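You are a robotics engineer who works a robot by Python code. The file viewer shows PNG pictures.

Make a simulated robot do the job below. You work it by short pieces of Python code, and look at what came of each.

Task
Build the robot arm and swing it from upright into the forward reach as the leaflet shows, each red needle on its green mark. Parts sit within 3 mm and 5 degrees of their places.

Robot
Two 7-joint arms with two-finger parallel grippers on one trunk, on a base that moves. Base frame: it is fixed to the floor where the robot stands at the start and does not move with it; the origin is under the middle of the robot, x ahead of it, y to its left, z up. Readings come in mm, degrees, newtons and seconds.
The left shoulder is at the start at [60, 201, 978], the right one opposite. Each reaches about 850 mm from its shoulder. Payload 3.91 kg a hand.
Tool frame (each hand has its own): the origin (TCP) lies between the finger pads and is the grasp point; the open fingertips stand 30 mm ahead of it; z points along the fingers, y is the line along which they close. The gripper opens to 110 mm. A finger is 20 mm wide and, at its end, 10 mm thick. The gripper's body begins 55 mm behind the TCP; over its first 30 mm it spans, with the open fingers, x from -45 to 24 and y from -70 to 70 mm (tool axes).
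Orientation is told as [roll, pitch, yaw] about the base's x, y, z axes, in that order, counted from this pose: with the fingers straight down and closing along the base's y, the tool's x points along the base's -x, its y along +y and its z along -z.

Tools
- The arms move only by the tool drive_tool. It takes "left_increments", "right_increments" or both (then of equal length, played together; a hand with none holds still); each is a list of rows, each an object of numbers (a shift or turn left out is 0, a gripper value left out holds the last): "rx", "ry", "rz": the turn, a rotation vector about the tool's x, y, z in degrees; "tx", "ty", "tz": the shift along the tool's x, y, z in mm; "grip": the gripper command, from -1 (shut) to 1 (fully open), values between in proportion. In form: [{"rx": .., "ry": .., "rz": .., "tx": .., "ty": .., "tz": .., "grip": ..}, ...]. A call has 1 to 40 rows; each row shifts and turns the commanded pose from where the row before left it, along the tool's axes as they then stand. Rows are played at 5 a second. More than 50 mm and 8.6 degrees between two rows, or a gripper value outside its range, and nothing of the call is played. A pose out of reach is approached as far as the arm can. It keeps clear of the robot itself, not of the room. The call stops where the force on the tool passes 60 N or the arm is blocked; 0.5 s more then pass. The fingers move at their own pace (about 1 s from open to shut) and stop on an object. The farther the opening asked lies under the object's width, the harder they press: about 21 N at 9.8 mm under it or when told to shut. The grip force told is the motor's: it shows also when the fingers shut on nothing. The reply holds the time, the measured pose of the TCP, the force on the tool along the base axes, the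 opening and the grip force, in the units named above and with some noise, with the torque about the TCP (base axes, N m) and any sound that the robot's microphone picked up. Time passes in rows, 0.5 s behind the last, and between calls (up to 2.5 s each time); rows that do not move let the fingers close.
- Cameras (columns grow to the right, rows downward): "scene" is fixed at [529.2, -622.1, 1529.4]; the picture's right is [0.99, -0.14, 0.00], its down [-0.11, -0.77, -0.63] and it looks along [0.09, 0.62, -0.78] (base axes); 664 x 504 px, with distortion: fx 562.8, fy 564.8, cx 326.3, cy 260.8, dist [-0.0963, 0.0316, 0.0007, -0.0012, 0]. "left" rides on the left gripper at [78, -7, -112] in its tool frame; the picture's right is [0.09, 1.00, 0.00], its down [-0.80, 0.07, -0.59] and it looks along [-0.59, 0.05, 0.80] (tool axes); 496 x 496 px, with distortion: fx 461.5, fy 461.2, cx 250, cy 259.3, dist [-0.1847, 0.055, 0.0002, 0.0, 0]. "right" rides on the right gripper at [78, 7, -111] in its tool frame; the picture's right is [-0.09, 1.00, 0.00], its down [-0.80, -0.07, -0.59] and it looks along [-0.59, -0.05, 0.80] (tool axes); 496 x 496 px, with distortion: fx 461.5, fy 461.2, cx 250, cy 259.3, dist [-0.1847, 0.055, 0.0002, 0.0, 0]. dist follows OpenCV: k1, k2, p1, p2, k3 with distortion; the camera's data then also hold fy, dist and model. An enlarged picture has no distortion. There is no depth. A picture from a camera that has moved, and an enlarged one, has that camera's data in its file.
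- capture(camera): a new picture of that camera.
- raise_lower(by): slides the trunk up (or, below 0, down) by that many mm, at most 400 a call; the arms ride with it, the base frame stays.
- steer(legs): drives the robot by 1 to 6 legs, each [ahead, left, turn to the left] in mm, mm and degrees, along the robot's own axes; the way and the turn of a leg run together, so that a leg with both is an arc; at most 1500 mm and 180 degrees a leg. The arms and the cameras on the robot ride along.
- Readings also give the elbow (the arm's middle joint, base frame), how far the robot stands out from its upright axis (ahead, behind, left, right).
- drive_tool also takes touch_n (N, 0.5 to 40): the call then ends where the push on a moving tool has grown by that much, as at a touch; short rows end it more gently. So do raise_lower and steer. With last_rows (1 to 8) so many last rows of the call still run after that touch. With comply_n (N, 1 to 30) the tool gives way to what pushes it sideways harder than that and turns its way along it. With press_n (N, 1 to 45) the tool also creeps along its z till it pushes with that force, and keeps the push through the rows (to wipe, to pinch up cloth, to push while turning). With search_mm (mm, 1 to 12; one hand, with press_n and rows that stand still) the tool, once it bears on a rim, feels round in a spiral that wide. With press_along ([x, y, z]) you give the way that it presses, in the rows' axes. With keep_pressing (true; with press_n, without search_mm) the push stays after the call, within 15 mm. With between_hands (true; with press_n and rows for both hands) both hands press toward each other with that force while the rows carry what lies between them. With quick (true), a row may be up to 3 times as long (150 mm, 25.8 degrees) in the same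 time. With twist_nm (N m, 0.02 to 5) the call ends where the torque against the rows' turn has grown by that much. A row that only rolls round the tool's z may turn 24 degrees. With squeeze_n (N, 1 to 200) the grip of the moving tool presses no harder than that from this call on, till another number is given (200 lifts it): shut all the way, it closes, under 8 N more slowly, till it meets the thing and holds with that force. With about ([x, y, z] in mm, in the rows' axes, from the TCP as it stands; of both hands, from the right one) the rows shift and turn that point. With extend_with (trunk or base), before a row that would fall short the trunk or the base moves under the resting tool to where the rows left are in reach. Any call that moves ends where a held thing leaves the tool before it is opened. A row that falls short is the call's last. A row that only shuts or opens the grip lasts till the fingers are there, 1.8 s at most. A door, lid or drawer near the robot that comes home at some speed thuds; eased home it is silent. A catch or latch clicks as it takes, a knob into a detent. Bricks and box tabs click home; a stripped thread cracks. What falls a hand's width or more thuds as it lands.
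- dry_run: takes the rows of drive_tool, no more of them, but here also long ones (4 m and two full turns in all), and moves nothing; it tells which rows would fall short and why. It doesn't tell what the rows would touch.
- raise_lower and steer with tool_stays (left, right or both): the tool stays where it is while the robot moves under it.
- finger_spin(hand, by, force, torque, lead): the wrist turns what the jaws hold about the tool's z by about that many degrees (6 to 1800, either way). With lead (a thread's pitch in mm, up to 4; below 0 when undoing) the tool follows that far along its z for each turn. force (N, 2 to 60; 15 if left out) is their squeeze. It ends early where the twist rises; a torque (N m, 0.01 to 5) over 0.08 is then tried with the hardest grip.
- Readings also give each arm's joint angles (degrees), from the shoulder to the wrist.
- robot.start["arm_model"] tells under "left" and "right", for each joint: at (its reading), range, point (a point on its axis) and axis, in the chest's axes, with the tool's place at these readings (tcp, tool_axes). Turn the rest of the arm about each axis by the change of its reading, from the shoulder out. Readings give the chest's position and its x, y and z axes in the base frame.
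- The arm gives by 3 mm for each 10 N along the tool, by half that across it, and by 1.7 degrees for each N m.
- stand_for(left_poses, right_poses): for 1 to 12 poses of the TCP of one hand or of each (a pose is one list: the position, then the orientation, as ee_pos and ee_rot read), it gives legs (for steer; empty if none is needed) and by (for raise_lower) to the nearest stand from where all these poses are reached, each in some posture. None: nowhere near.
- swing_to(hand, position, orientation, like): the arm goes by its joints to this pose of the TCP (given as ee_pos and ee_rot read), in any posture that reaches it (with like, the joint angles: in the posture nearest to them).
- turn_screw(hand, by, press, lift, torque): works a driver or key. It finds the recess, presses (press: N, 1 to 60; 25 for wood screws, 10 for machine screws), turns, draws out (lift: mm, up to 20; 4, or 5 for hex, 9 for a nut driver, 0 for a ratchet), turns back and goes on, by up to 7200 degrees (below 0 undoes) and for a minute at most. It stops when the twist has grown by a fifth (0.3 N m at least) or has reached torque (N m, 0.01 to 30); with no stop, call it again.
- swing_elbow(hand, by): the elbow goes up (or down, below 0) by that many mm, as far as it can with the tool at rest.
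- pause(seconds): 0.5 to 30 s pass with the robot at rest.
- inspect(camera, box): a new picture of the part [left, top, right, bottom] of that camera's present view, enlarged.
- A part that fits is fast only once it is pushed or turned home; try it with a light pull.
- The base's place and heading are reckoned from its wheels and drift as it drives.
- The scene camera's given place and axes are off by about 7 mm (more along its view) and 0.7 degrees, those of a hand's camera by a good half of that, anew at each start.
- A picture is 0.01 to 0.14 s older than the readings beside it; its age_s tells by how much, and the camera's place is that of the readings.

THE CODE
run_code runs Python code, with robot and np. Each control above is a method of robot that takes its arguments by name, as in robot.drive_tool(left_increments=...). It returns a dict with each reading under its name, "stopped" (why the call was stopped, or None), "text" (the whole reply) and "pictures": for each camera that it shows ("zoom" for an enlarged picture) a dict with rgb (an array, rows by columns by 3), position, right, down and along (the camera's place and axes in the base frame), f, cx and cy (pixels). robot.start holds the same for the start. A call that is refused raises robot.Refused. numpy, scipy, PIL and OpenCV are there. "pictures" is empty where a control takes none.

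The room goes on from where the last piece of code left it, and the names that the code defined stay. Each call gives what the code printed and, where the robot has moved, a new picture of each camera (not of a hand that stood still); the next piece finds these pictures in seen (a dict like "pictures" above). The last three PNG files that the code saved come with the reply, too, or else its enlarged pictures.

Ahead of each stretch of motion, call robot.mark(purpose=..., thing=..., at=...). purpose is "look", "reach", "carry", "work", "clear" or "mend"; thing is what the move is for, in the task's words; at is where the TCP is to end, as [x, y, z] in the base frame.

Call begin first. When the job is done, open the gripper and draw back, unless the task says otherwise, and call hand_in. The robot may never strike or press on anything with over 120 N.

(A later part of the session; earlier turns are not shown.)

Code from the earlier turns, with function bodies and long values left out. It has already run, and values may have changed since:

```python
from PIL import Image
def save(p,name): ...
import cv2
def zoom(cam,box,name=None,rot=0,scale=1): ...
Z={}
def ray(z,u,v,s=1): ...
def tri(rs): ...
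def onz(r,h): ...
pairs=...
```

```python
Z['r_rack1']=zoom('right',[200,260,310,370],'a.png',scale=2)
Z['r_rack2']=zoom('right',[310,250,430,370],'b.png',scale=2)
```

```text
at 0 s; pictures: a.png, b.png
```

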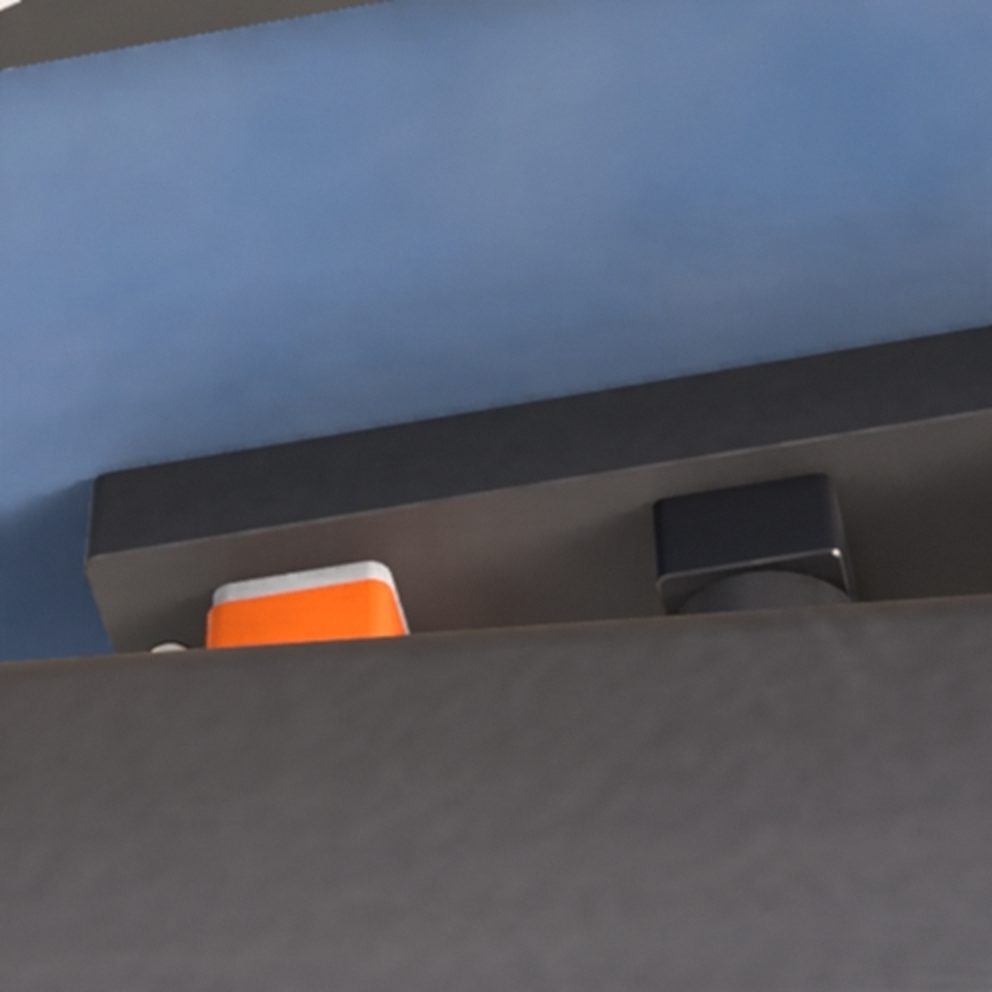

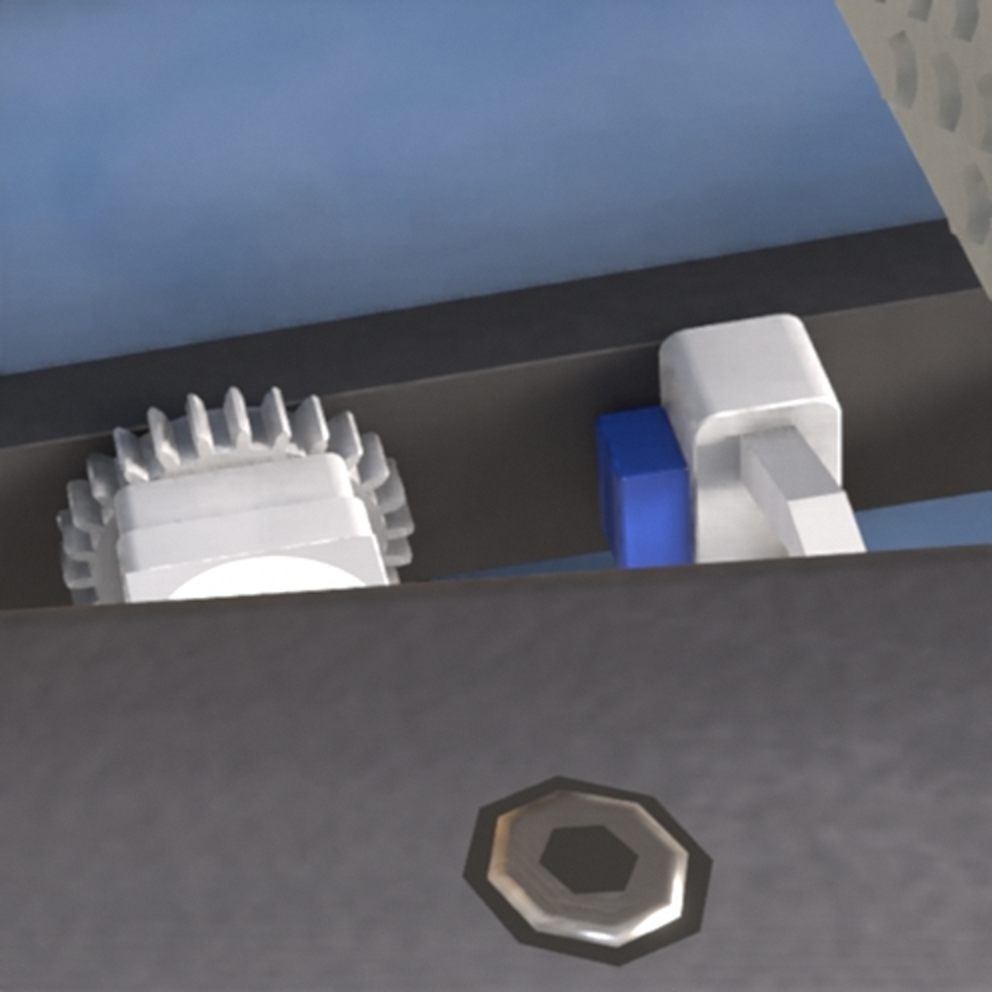

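```python
from scipy.spatial.transform import Rotation as Rot
from scipy.optimize import least_squares
OBS=[]  # (pic key, point, u, v, scale)
for k,(a,b) in pairs.items():
    OBS.append(('s_base',k,*a,1.5)); OBS.append(('r_base',k,*b,2))
OBS+=[('s_far','p-+',224,325,1.5),('s_far','p++',679,229,1.5),('r_far','p-+',562,391,2),('l_far','p-+',451,219,2),('l_far','p++',624,845,2),
('l_rack','rk+',868,399,2)]
CAM={'s':np.zeros(6),'r':np.zeros(6),'l':np.zeros(6)}
def campose(key,c=None):
    z=Z[key]; c=CAM[key[0]] if c is None else c
    R=np.array([z['right'],z['down'],z['along']]).T
    U,_,Vt=np.linalg.svd(R); R=U@Vt
    return np.array(z['position'])+R@c[:3], R@Rot.from_rotvec(np.radians(c[3:])).as_matrix()
def proj(key,P,s=1,c=None):
    z=Z[key]; o,R=campose(key,c); q=(np.atleast_2d(P)-o)@R
    x=q[:,0]/q[:,2]; y=q[:,1]/q[:,2]
    if 'dist' in z:
        k1,k2,p1,p2,k3=z['dist']; r2=x*x+y*y; m=1+k1*r2+k2*r2*r2
        x,y=x*m+2*p1*x*y+p2*(r2+2*x*x), y*m+p1*(r2+2*y*y)+2*p2*x*y
    uv=np.stack([x*z['f']+z['cx'],y*z.get('fy',z['f'])+z['cy']],1)
    return (uv+0.5)*s-0.5
def cray(key,u,v,s=1):
    z=dict(Z[key]); o,R=campose(key); z.update(position=o,right=R[:,0],down=R[:,1],along=R[:,2]); return ray(z,u,v,s)
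for n in ['p-+','p++']:
    print(n,*tri([cray(k,u,v,s) for k,p,u,v,s in OBS if p==n]))
LEVEL=[['p--','p+-','p-+','p++'],['f--','f-+','f++'],['n+','n-','w+','w-']]
def ba():
    names=sorted({o[1] for o in OBS if sum(1 for q in OBS if q[1]==o[1])>1})
    P0=np.array([tri([cray(k,u,v,s) for k,p,u,v,s in OBS if p==n])[0] for n in names])
    def res(x):
        C={k:x[6*i:6*i+6] for i,k in enumerate('srl')}; P=dict(zip(names,x[18:].reshape(-1,3))); r=[]
        for k,p,u,v,s in OBS:
            if p in P:
                dist=np.linalg.norm(P[p]-Z[k]['position'])
                r+=list((proj(k,P[p],s,C[k[0]])[0]-[u,v])/s/Z[k]['f']*dist/0.25)
        r+=list(C['s']/[4,4,7,.4,.4,.4])+list(C['r']/[2.3,2.3,3,.25,.25,.25])+list(C['l']/[2.3,2.3,3,.25,.25,.25])
        for L in LEVEL:
            zz=np.array([P[n][2] for n in L if n in P]); r+=list((zz-zz.mean())/0.05)
        return np.array(r)
    s=least_squares(res,np.r_[CAM['s'],CAM['r'],CAM['l'],P0.ravel()])
    for i,k in enumerate('srl'): CAM[k]=s.x[6*i:6*i+6]
    print('cost',s.cost,CAM)
    return dict(zip(names,s.x[18:].reshape(-1,3)))
P=ba()
for k in P: print(k,P[k])
d=P['p-+']-P['p--']; print(np.degrees(np.arctan2(-d[0],d[1])),np.linalg.norm(d)); d=P['p++']-P['p+-']; print(np.degrees(np.arctan2(-d[0],d[1])),np.linalg.norm(d))
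print('needle hub',*tri([cray('l_rack',594,668,2),cray('s_up',303,252,1.5)]))
print('rack corner +',*tri([cray('l_rack',897,290,2),cray('s_up',262,439,1.5)]))
print('rack corner -',*tri([cray('r_rack1',88,559,2),cray('s_fore',396,673,1.5)]))
print('rack corner - low',*tri([cray('r_rack1',97,477,2),cray('s_fore',388,716,1.5)]))
```

```text
p-+ [499.94 -40.37 758.85] [5.54, 4.63, 5.18]
p++ [587.18 -26.29 760.41] [4.25, 4.25]
cost 5.5858914354032425 {'s': array([ 4.14,  1.83,  1.61,  0.03,  0.25, -0.1 ]), 'r': array([ 1.53,  0.03, -1.63, -0.  ,  0.17,  0.18]), 'l': array([-0.93, -0.94, -0.71,  0.11, -0.1 ,  0.01])}
f++ [ 604.26 -276.38  759.7 ]
f-+ [ 552.51 -282.96  759.7 ]
f-- [ 559.1  -334.69  759.7 ]
n+ [ 570.12 -300.34  776.4 ]
n- [ 571.77 -313.73  776.4 ]
p++ [591.97 -28.59 756.09]
p+- [ 631.79 -344.57  756.09]
p-+ [502.78 -39.82 756.09]
p-- [ 542.79 -355.77  756.09]
w+ [ 590.85 -290.99  776.4 ]
w- [ 593.8  -317.27  776.41]
7.2164979528554 318.46562709590313
7.181999949687953 318.475035500887
needle hub [676.9   23.27 850.34] [0.01, 0.01]
rack corner + [676.42  51.98 759.73] [0.09, 0.09]
rack corner - [ 719.37 -292.14  759.53] [0.12, 0.12]
rack corner - low [ 720.36 -292.19  741.43] [0.11, 0.11]
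at 0 s; pictures: none, as the robot has not moved
```

```python
a=onz(cray('l_rack',868,399,2),761.4); b=onz(cray('s_fore',498,603,1.5),761.4); print(a,b); d=a-b; print(np.degrees(np.arctan2(-d[0],d[1])),np.linalg.norm(d))
yaw=np.radians(7.2); U=np.array([np.cos(yaw),np.sin(yaw),0]); V=np.array([-np.sin(yaw),np.cos(yaw),0]); O=(P['f++']+P['f--'])/2; O[2]=0
def W(p): return np.array([(p-O)@U,(p-O)@V,p[2]])
for k in P: print(k,W(P[k]))
print(W(a),W(b)); ur=(W(a)[0]+W(b)[0])/2
def onu(r,u):
    o,d=r; t=(u-(o-O)@U)/(d@U); return o+t*d
socks={'fore':('s_fore',[(473,206),(556,159),(603,263),(498,261)]),'servo':('s_fore',[(298,93),(364,54),(399,137),(317,136)]),
'tur':('s_tur',[(433,259),(528,210),(579,319),(460,316)]),'up':('s_up',[(371,97),(445,64),(471,138),(388,138)])}
for n,(k,pts) in socks.items():
    from scipy.optimize import brentq
    f=lambda h: np.mean([W(onz(cray(k,*p,1.5),h))[0] for p in pts])-ur
    h=brentq(f,700,1000); print(n,h,[W(onz(cray(k,*p,1.5),h))[:2] for p in pts])
Z['s_rf']=zoom('scene',[75,240,185,325],'a.png',scale=1.5)
Z['s_lf']=zoom('scene',[125,40,235,125],'b.png',scale=1.5)
Z['s_all']=zoom('scene',[340,175,470,410],'c.png',scale=2)
```

```text
[698.13  46.98 761.4 ] [ 740.22 -282.33  761.4 ]
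7.284292165081298 331.9944088432919
f++ [ 26.06  26.1  759.7 ]
f-+ [-26.1   26.06 759.7 ]
f-- [-26.06 -26.1  759.7 ]
n+ [-10.82   6.61 776.4 ]
n- [-10.85  -6.88 776.4 ]
p++ [ 44.93 273.47 756.09]
p+- [ 44.83 -45.   756.09]
p-+ [-44.97 273.5  756.09]
p-- [-44.88 -44.96 756.09]
w+ [ 10.93  13.28 776.4 ]
w- [ 10.56 -13.16 776.41]
[159.72 335.14 761.4 ] [160.21   3.15 761.4 ]
fore 857.516610911175 [array([151.61,  31.2 ]), array([168.29,  35.99]), array([168.22,  15.66]), array([151.73,  20.48])]
servo 792.3532680894261 [array([152.57,  95.04]), array([167.36,  99.8 ]), array([167.18,  81.38]), array([152.73,  85.48])]
tur 845.5133287215315 [array([150.07, 166.71]), array([169.54, 172.55]), array([169.8 , 148.12]), array([150.44, 153.97])]
up 883.1192351361677 [array([151.52, 323.07]), array([169.39, 328.49]), array([167.69, 306.29]), array([151.24, 310.67])]
at 0 s; pictures: a.png, b.png, c.png
```

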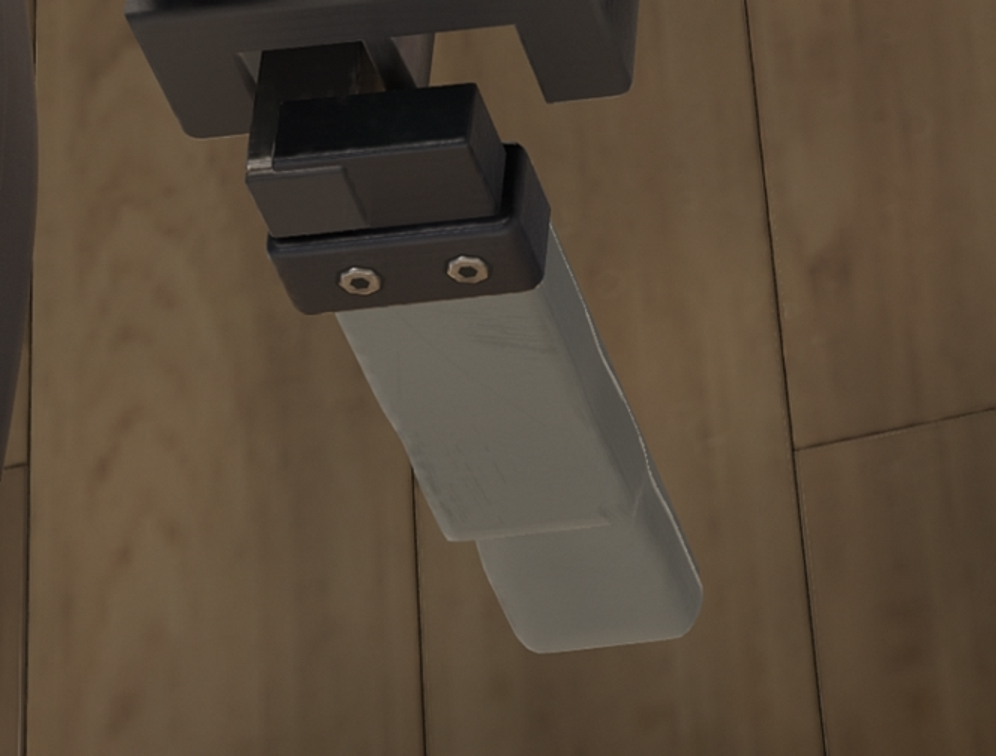

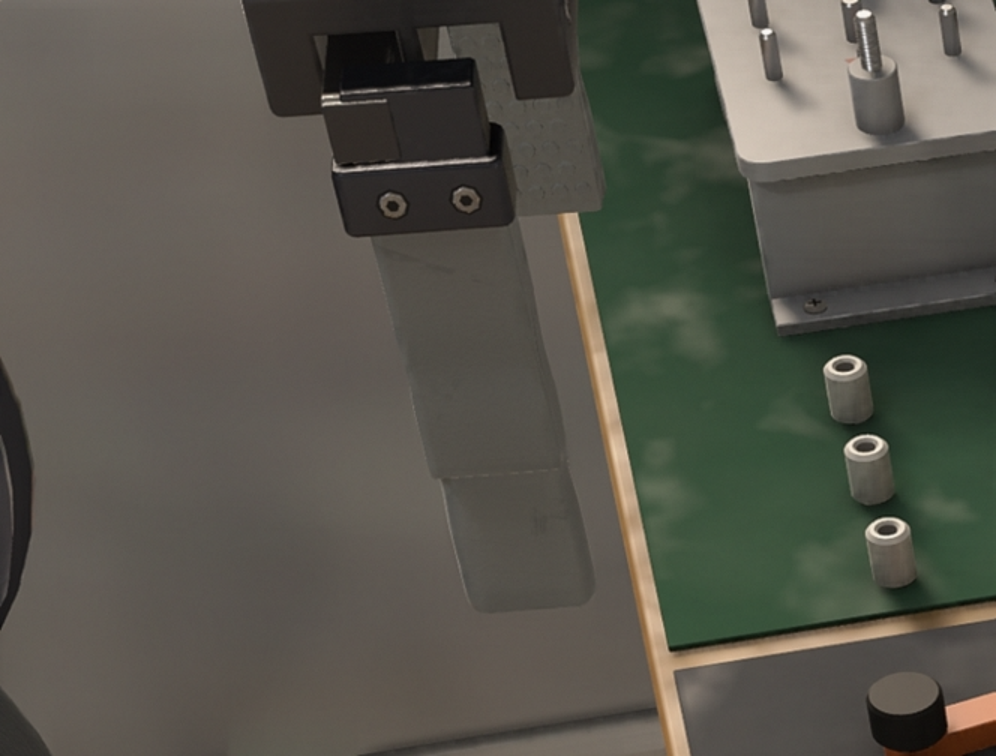

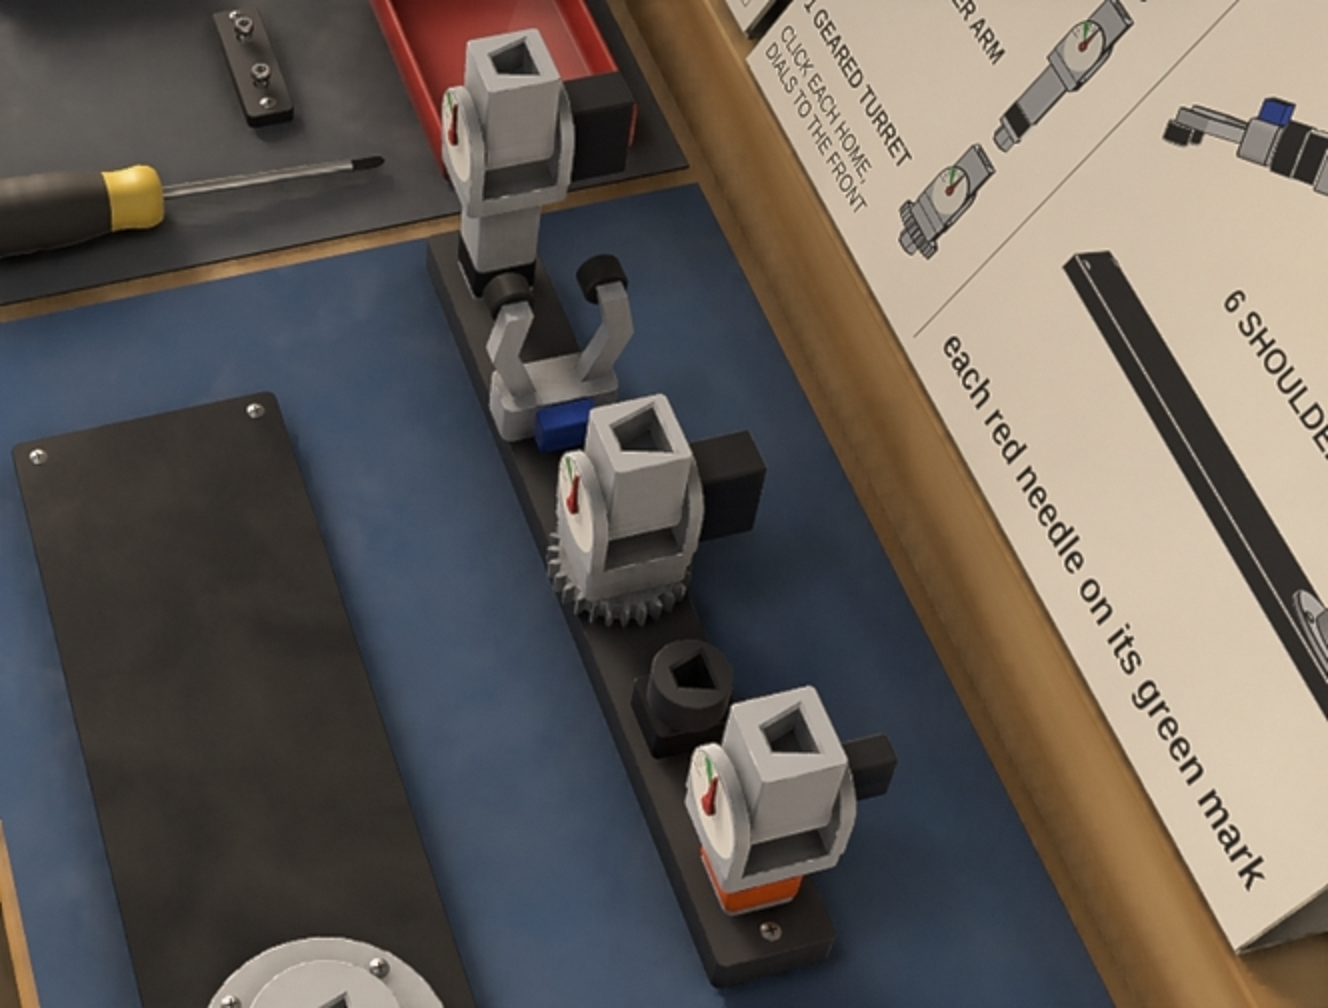

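```python
from PIL import ImageDraw
R0=np.diag([-1.,1,-1])
def Rof(rpy): return Rot.from_euler('xyz',rpy,degrees=True).as_matrix()@R0
def rpy(R): return Rot.from_matrix(R@R0.T).as_euler('xyz',degrees=True)
def draw(key,name,pts=(),lines=(),s=2):
    im=Image.fromarray(np.asarray(Z[key]['rgb']).astype('uint8')); im=im.resize((int(im.width*s),int(im.height*s)),Image.BICUBIC); d=ImageDraw.Draw(im)
    for p in pts:
        x,y=proj(key,p,s)[0]; d.ellipse([x-3,y-3,x+3,y+3],outline=(255,0,0))
    for L in lines:
        q=proj(key,np.array(L),s); d.line([tuple(a) for a in q],fill=(0,255,0))
    im.save(name)
Z['s_hand']=zoom('scene',[0,10,200,330])
T=np.array(robot.start['right_ee_pos']); Rr=Rof(robot.start['right_ee_rot'])
tp=lambda p:T+Rr@np.array(p,float)
draw('s_hand','a.png',pts=[tp([78,7,-111]),tp([0,0,0]),tp([0,-60,30]),tp([0,0,-205]),tp([0,0,-135])],lines=[[tp([x,y,-55]) for x,y in [(-45,-70),(24,-70),(24,70),(-45,70),(-45,-70)]]],s=2)
def B(u,v,z): return O+U*u+V*v+np.array([0,0,z])
poses=[list(B(160,162,850))+[0,0,7.2],list(B(160,314,890))+[0,0,7.2],list(B(160,25,860))+[0,0,7.2],list(B(160,92,795))+[0,0,7.2],list(B(0,0,1180))+[0,0,7.2],list(B(140,25,1120))+[0,0,7.2]]
poses=[[float(a) for a in p] for p in poses]
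print(robot.stand_for(right_poses=poses)['text'])
Z['s0']=robot.start['pictures']['scene']
for px in [(277,497),(228,252),(515,428),(412,218)]: print(W(onz(cray('s0',*px),742)),onz(cray('s0',*px),742))
for px in [(170,400),(165,480),(100,340)]: print([onz(cray('s0',*px),h) for h in (200,300)])
```

```text
legs: [[225.0, 0.0, 0.0]]
by: 100.0
[-90.83 -79.05 742.  ] [ 501.47 -395.35  742.  ]
[-86.2  364.15 742.  ] [450.52  44.94 742.  ]
[266.63 -76.48 742.  ] [ 855.79 -347.99  742.  ]
[266.53 356.94 742.  ] [801.37  81.99 742.  ]
[array([230.19,  36.65, 200.  ]), array([253.03, -13.07, 300.  ])]
[array([ 222.81, -166.27,  200.  ]), array([ 246.21, -200.7 ,  300.  ])]
[array([ 32.04, 239.95, 200.  ]), array([ 69.81, 174.92, 300.  ])]
at 0 s; pictures: scene, a.png
```

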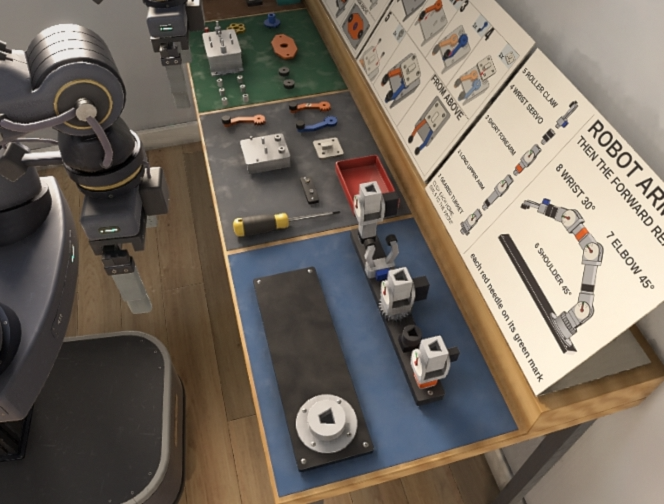

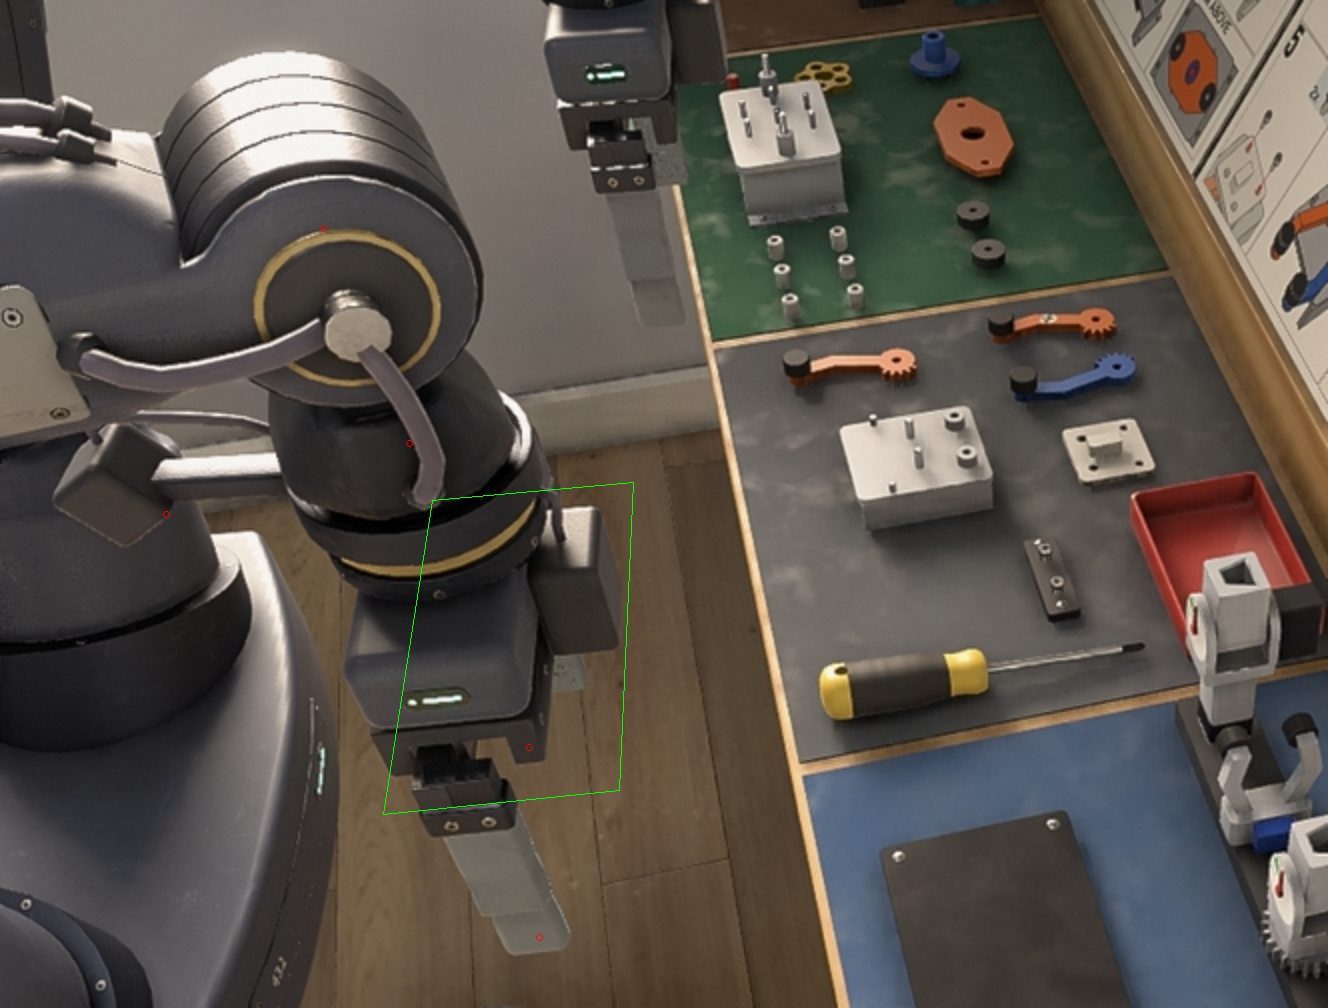

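```python
from scipy.spatial.transform import Slerp
ST=dict(robot.start)
def cur(): return np.array(ST['right_ee_pos'],float),Rof(ST['right_ee_rot'])
def torows(poses,start=None):
    p,R=cur() if start is None else start; rows=[]
    for q in poses:
        t=R.T@(q[0]-p); w=np.degrees(Rot.from_matrix(R.T@q[1]).as_rotvec())
        row=dict(zip(['tx','ty','tz','rx','ry','rz'],[float(a) for a in np.r_[t,w]]))
        if len(q)>2 and q[2] is not None: row['grip']=float(q[2])
        rows.append(row); p,R=q[0],q[1]
    return rows
RD=Rof([0,0,7.2])
def RH(th): return Rot.from_rotvec(-U*np.radians(th)).as_matrix()@Rof([0,-90,7.2])
for dx in (100,130):
    off=np.array([-dx,0,0.])
    seq=[B(160,162,900),B(160,162,840),B(0,0,900),B(0,0,860),B(160,314,940),B(160,314,880),B(0,0,1010),B(160,25,1060),B(160,25,850),B(160,25,1110),B(0,0,1110),B(160,92,1110),B(160,92,800),B(100,92,1150),B(0,0,1150),B(160,240,800),B(0,100,1180),B(0,0,1180),B(0,0,1240)]
    print(dx,robot.dry_run(right_increments=torows([(p+off,RD) for p in seq[:10]]))['text'])
    print(dx,robot.dry_run(right_increments=torows([(p+off,RD) for p in seq[10:]]))['text'])
    sw=[(B(-100,0,1100),Rof([0,-45,7.2])),(B(-70,0,900),RH(0)),(B(0,0,900),RH(0)),(B(0,50,878),RH(45)),(B(-60,50,878),RH(45)),(B(-60,125,950),RH(45)),(B(0,125,950),RH(45)),(B(0,140,916),RH(90)),(B(-60,140,916),RH(90)),(B(-60,235,916),RH(90)),(B(0,235,916),RH(90)),(B(0,228,892),RH(120)),(B(-70,228,892),RH(120))]
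    print(dx,robot.dry_run(right_increments=torows([(p+off,R) for p,R in sw]))['text'])
```

```text
100 right hand would fall short: row 10 (row 10: joint 6 at its end (1 is at the shoulder); short by 41.0 mm and 0.0 degrees; the last pose is in reach with the trunk moved by 50.0 mm; with extend_with the robot looks for a place from which the rows are in reach)
100 right hand would fall short: row 2, 9 (row 2: joint 6 at its end (1 is at the shoulder); short by 20.0 mm and 0.0 degrees; the last pose is in reach with the trunk moved by 50.0 mm; with extend_with the robot looks for a place from which the rows are in reach)
100 right hand would fall short: row 6, 9, 10, 11, 12, 13 (row 6: joint 4 at its end (1 is at the shoulder); short by 31.0 mm and 0.0 degrees; another posture of the arm reaches the last pose; with extend_with the robot looks for a place from which the rows are in reach)
130 every row is in reach
130 right hand would fall short: row 9 (row 9: joint 6 at its end (1 is at the shoulder); short by 25.0 mm and 0.0 degrees; the last pose is in reach with the trunk moved by 50.0 mm; with extend_with the robot looks for a place from which the rows are in reach)
130 right hand would fall short: row 6, 7, 9, 10, 11, 12, 13 (row 6: joint 4 at its end (1 is at the shoulder); short by 75.0 mm and 0.0 degrees; the last pose is in reach with the trunk moved by -200.0 mm; with extend_with the robot looks for a place from which the rows are in reach)
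at 0 s; pictures: scene
```

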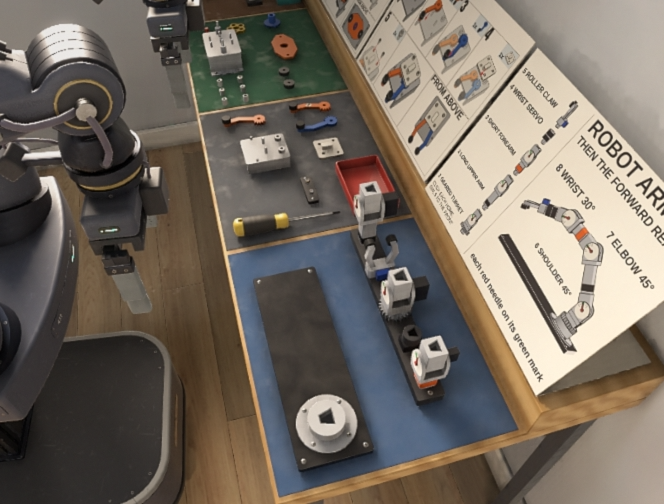

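```python
off=np.array([-130,0,-60.])
print(robot.dry_run(right_increments=torows([(p+off,RD) for p in seq[:10]]))['text'])
print(robot.dry_run(right_increments=torows([(p+off,RD) for p in seq[10:]]))['text'])
def upd(r,full=False):
    global ST
    ST=r
    if full: print(r['text'])
    else: print('\n'.join(l for l in r['text'].split('\n') if not l.startswith(('left_','chest axes','stands','trunk','at '))))
    return r
def mark(p,t,at): robot.mark(purpose=p,thing=t,at=[float(a) for a in at])
mark('reach','geared turret',B(160,162,840))
upd(robot.steer(legs=[[130,0,0]]),True)
r=upd(robot.raise_lower(by=60),True)
```

```text
every row is in reach
every row is in reach
clock: 1.6
left_ee_pos: [554.3, 130.1, 1076.2]
left_ee_rot: [0.0, 0.1, 0.0]
left_contact_force: [-0.4, -0.3, -0.5]
left_wrist_torque: [0.04, 0.0, 0.02]
left_grip_width: 109.9
left_grasp_force: 0.0
left_joint angles: [-26.8, 16.9, -2.1, 84.6, -17.5, 87.3, 27.0]
left_elbow: [277.9, 271.9, 1297.6]
right_ee_pos: [520.3, -212.6, 1071.7]
right_ee_rot: [0.1, 0.2, 0.1]
right_contact_force: [0.2, 0.5, 0.3]
right_wrist_torque: [-0.01, 0.01, -0.01]
right_grip_width: 109.9
right_grasp_force: 0.0
right_joint angles: [-10.2, 5.9, 5.9, 93.5, -19.8, 86.7, 18.3]
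right_elbow: [222.1, -309.2, 1297.3]
trunk travel left (down, up): [-422.0, 168.0]
robot x, y, heading: [130.6, 0.3, -0.0]
stands out: [478.0, 287.0, 343.0, 382.0]
chest position: [130.6, 1.0, 978.0]
chest axes: [[1.0, 0.0013, -0.0018], [-0.0013, 1.0, 0.0002], [0.0018, -0.0002, 1.0]]
clock: 2.9
left_ee_pos: [555.5, 129.6, 1136.2]
left_ee_rot: [0.0, 0.1, 0.1]
left_contact_force: [-0.5, 0.5, 0.2]
left_wrist_torque: [-0.01, -0.04, -0.04]
left_grip_width: 109.9
left_grasp_force: 0.1
left_joint angles: [-26.6, 17.0, -1.7, 84.5, -17.6, 87.4, 27.1]
left_elbow: [277.1, 270.8, 1355.8]
right_ee_pos: [520.0, -211.7, 1131.3]
right_ee_rot: [0.1, 0.2, 0.0]
right_contact_force: [-0.4, 0.4, 0.2]
right_wrist_torque: [0.0, 0.0, -0.01]
right_grip_width: 109.9
right_grasp_force: 0.0
right_joint angles: [-10.5, 5.9, 5.5, 93.4, -19.8, 86.7, 18.2]
right_elbow: [225.3, -308.9, 1356.0]
trunk travel left (down, up): [-482.0, 108.0]
robot x, y, heading: [130.4, 0.3, -0.0]
stands out: [478.0, 287.0, 343.0, 382.0]
chest position: [129.6, 0.9, 1037.6]
chest axes: [[1.0, 0.0013, -0.0015], [-0.0013, 1.0, 0.0002], [0.0015, -0.0002, 1.0]]
at 3 s; pictures: scene, right, left
```

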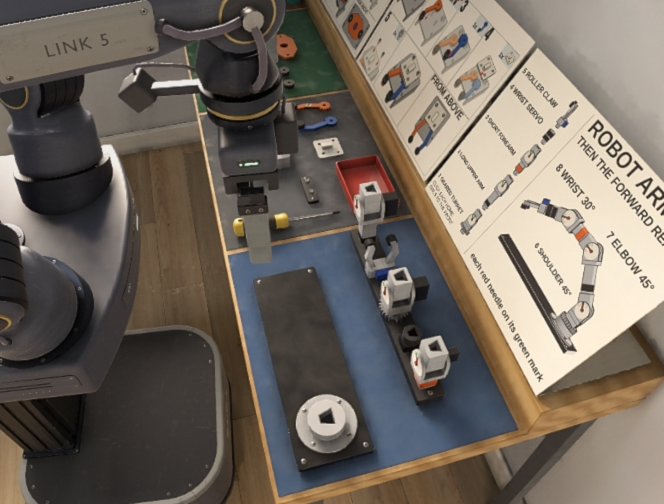

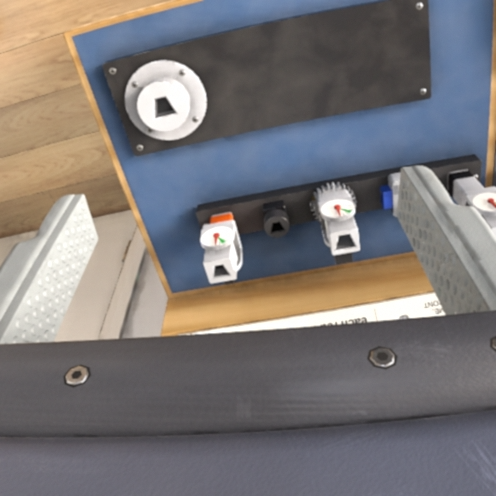

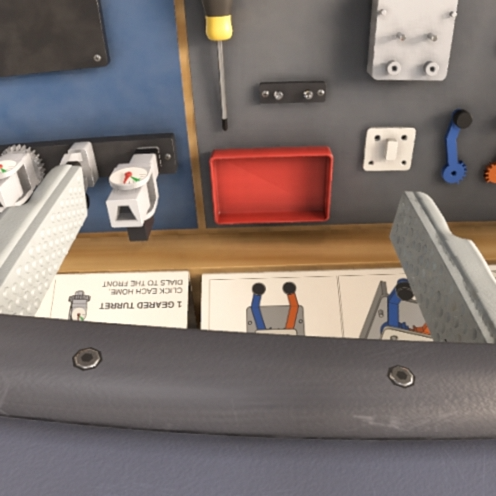

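```python
Z['r1_base']=zoom('right',[100,50,215,165],'a.png',scale=2)
Z['r1_fore']=zoom('right',[190,185,295,290],'b.png',scale=2)
Z['r1_tur']=zoom('right',[290,170,385,265],'c.png',scale=2)
for k in ['r1_base','r1_fore','r1_tur']: print(Z[k]['position'],np.array2string(Z[k]['along'],precision=4))
r=robot.capture(camera='right'); print(r.keys(), r['text'])
```

```text
[ 442.6 -204.7 1242.8] [ 0.5896 -0.051  -0.8061]
[ 442.6 -204.7 1242.8] [ 0.5896 -0.051  -0.8061]
[ 442.6 -204.7 1242.8] [ 0.5896 -0.051  -0.8061]
dict_keys(['stopped', 'text', 'taken', 'pictures']) taken
at 3 s; pictures: a.png, b.png, c.png
```

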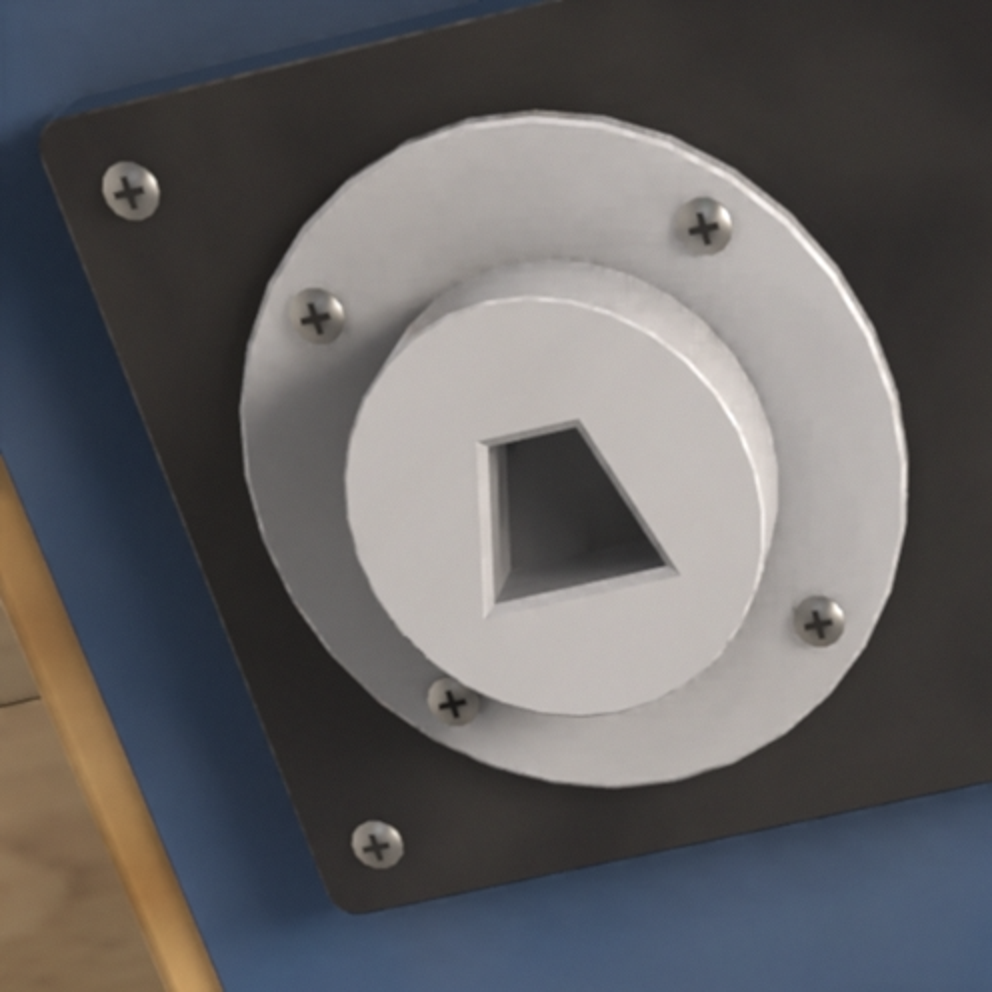

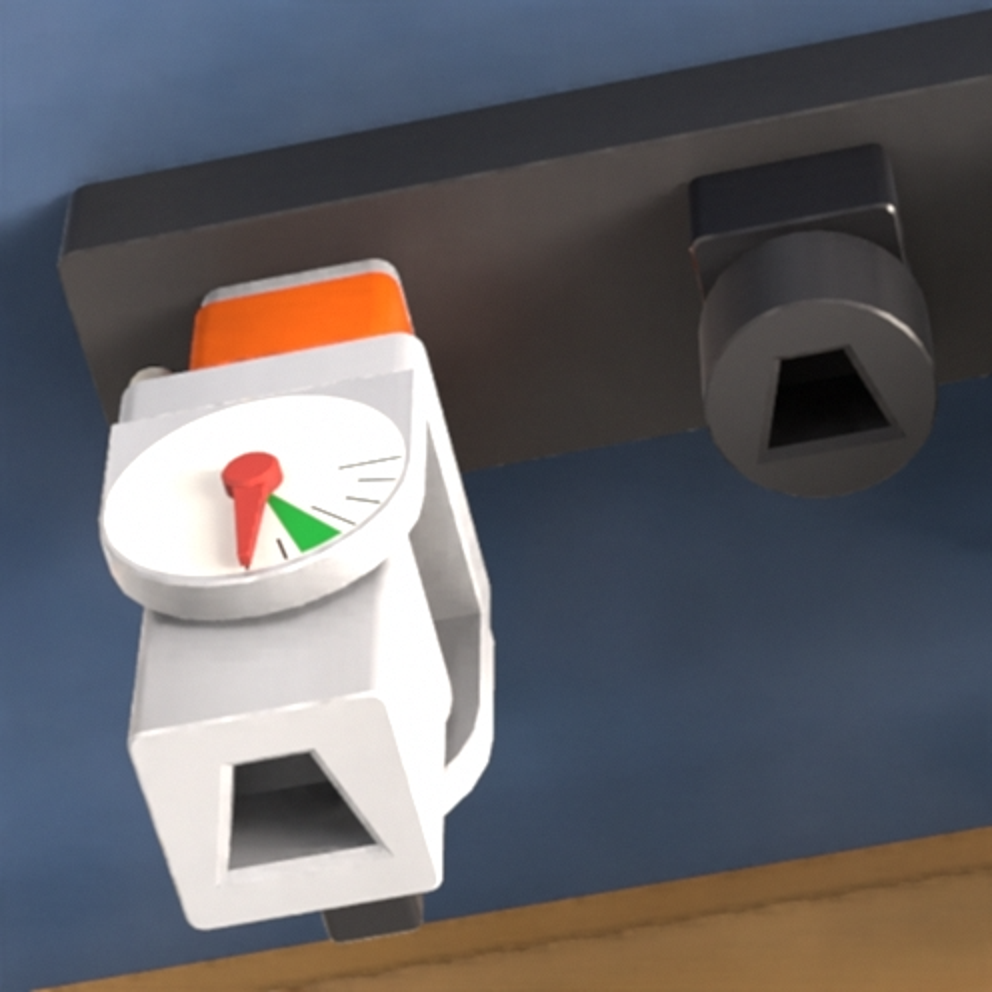

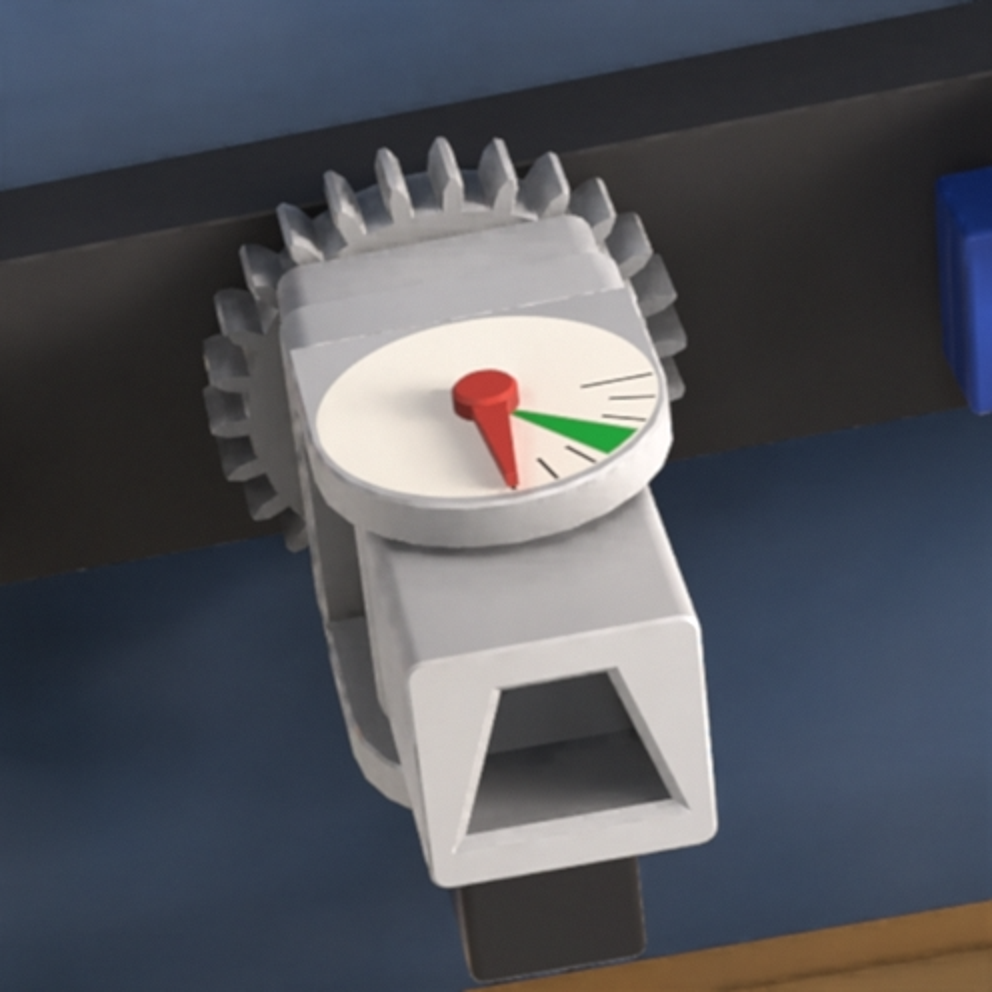

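```python
Z['r1_far']=zoom('right',[365,0,475,110],'a.png',scale=2)
Z['l1_up']=zoom('left',[55,125,180,250],'b.png',scale=2)
Z['l1_far']=zoom('left',[55,15,140,100],'c.png',scale=1)
```

```text
at 3 s; pictures: a.png, b.png, c.png
```

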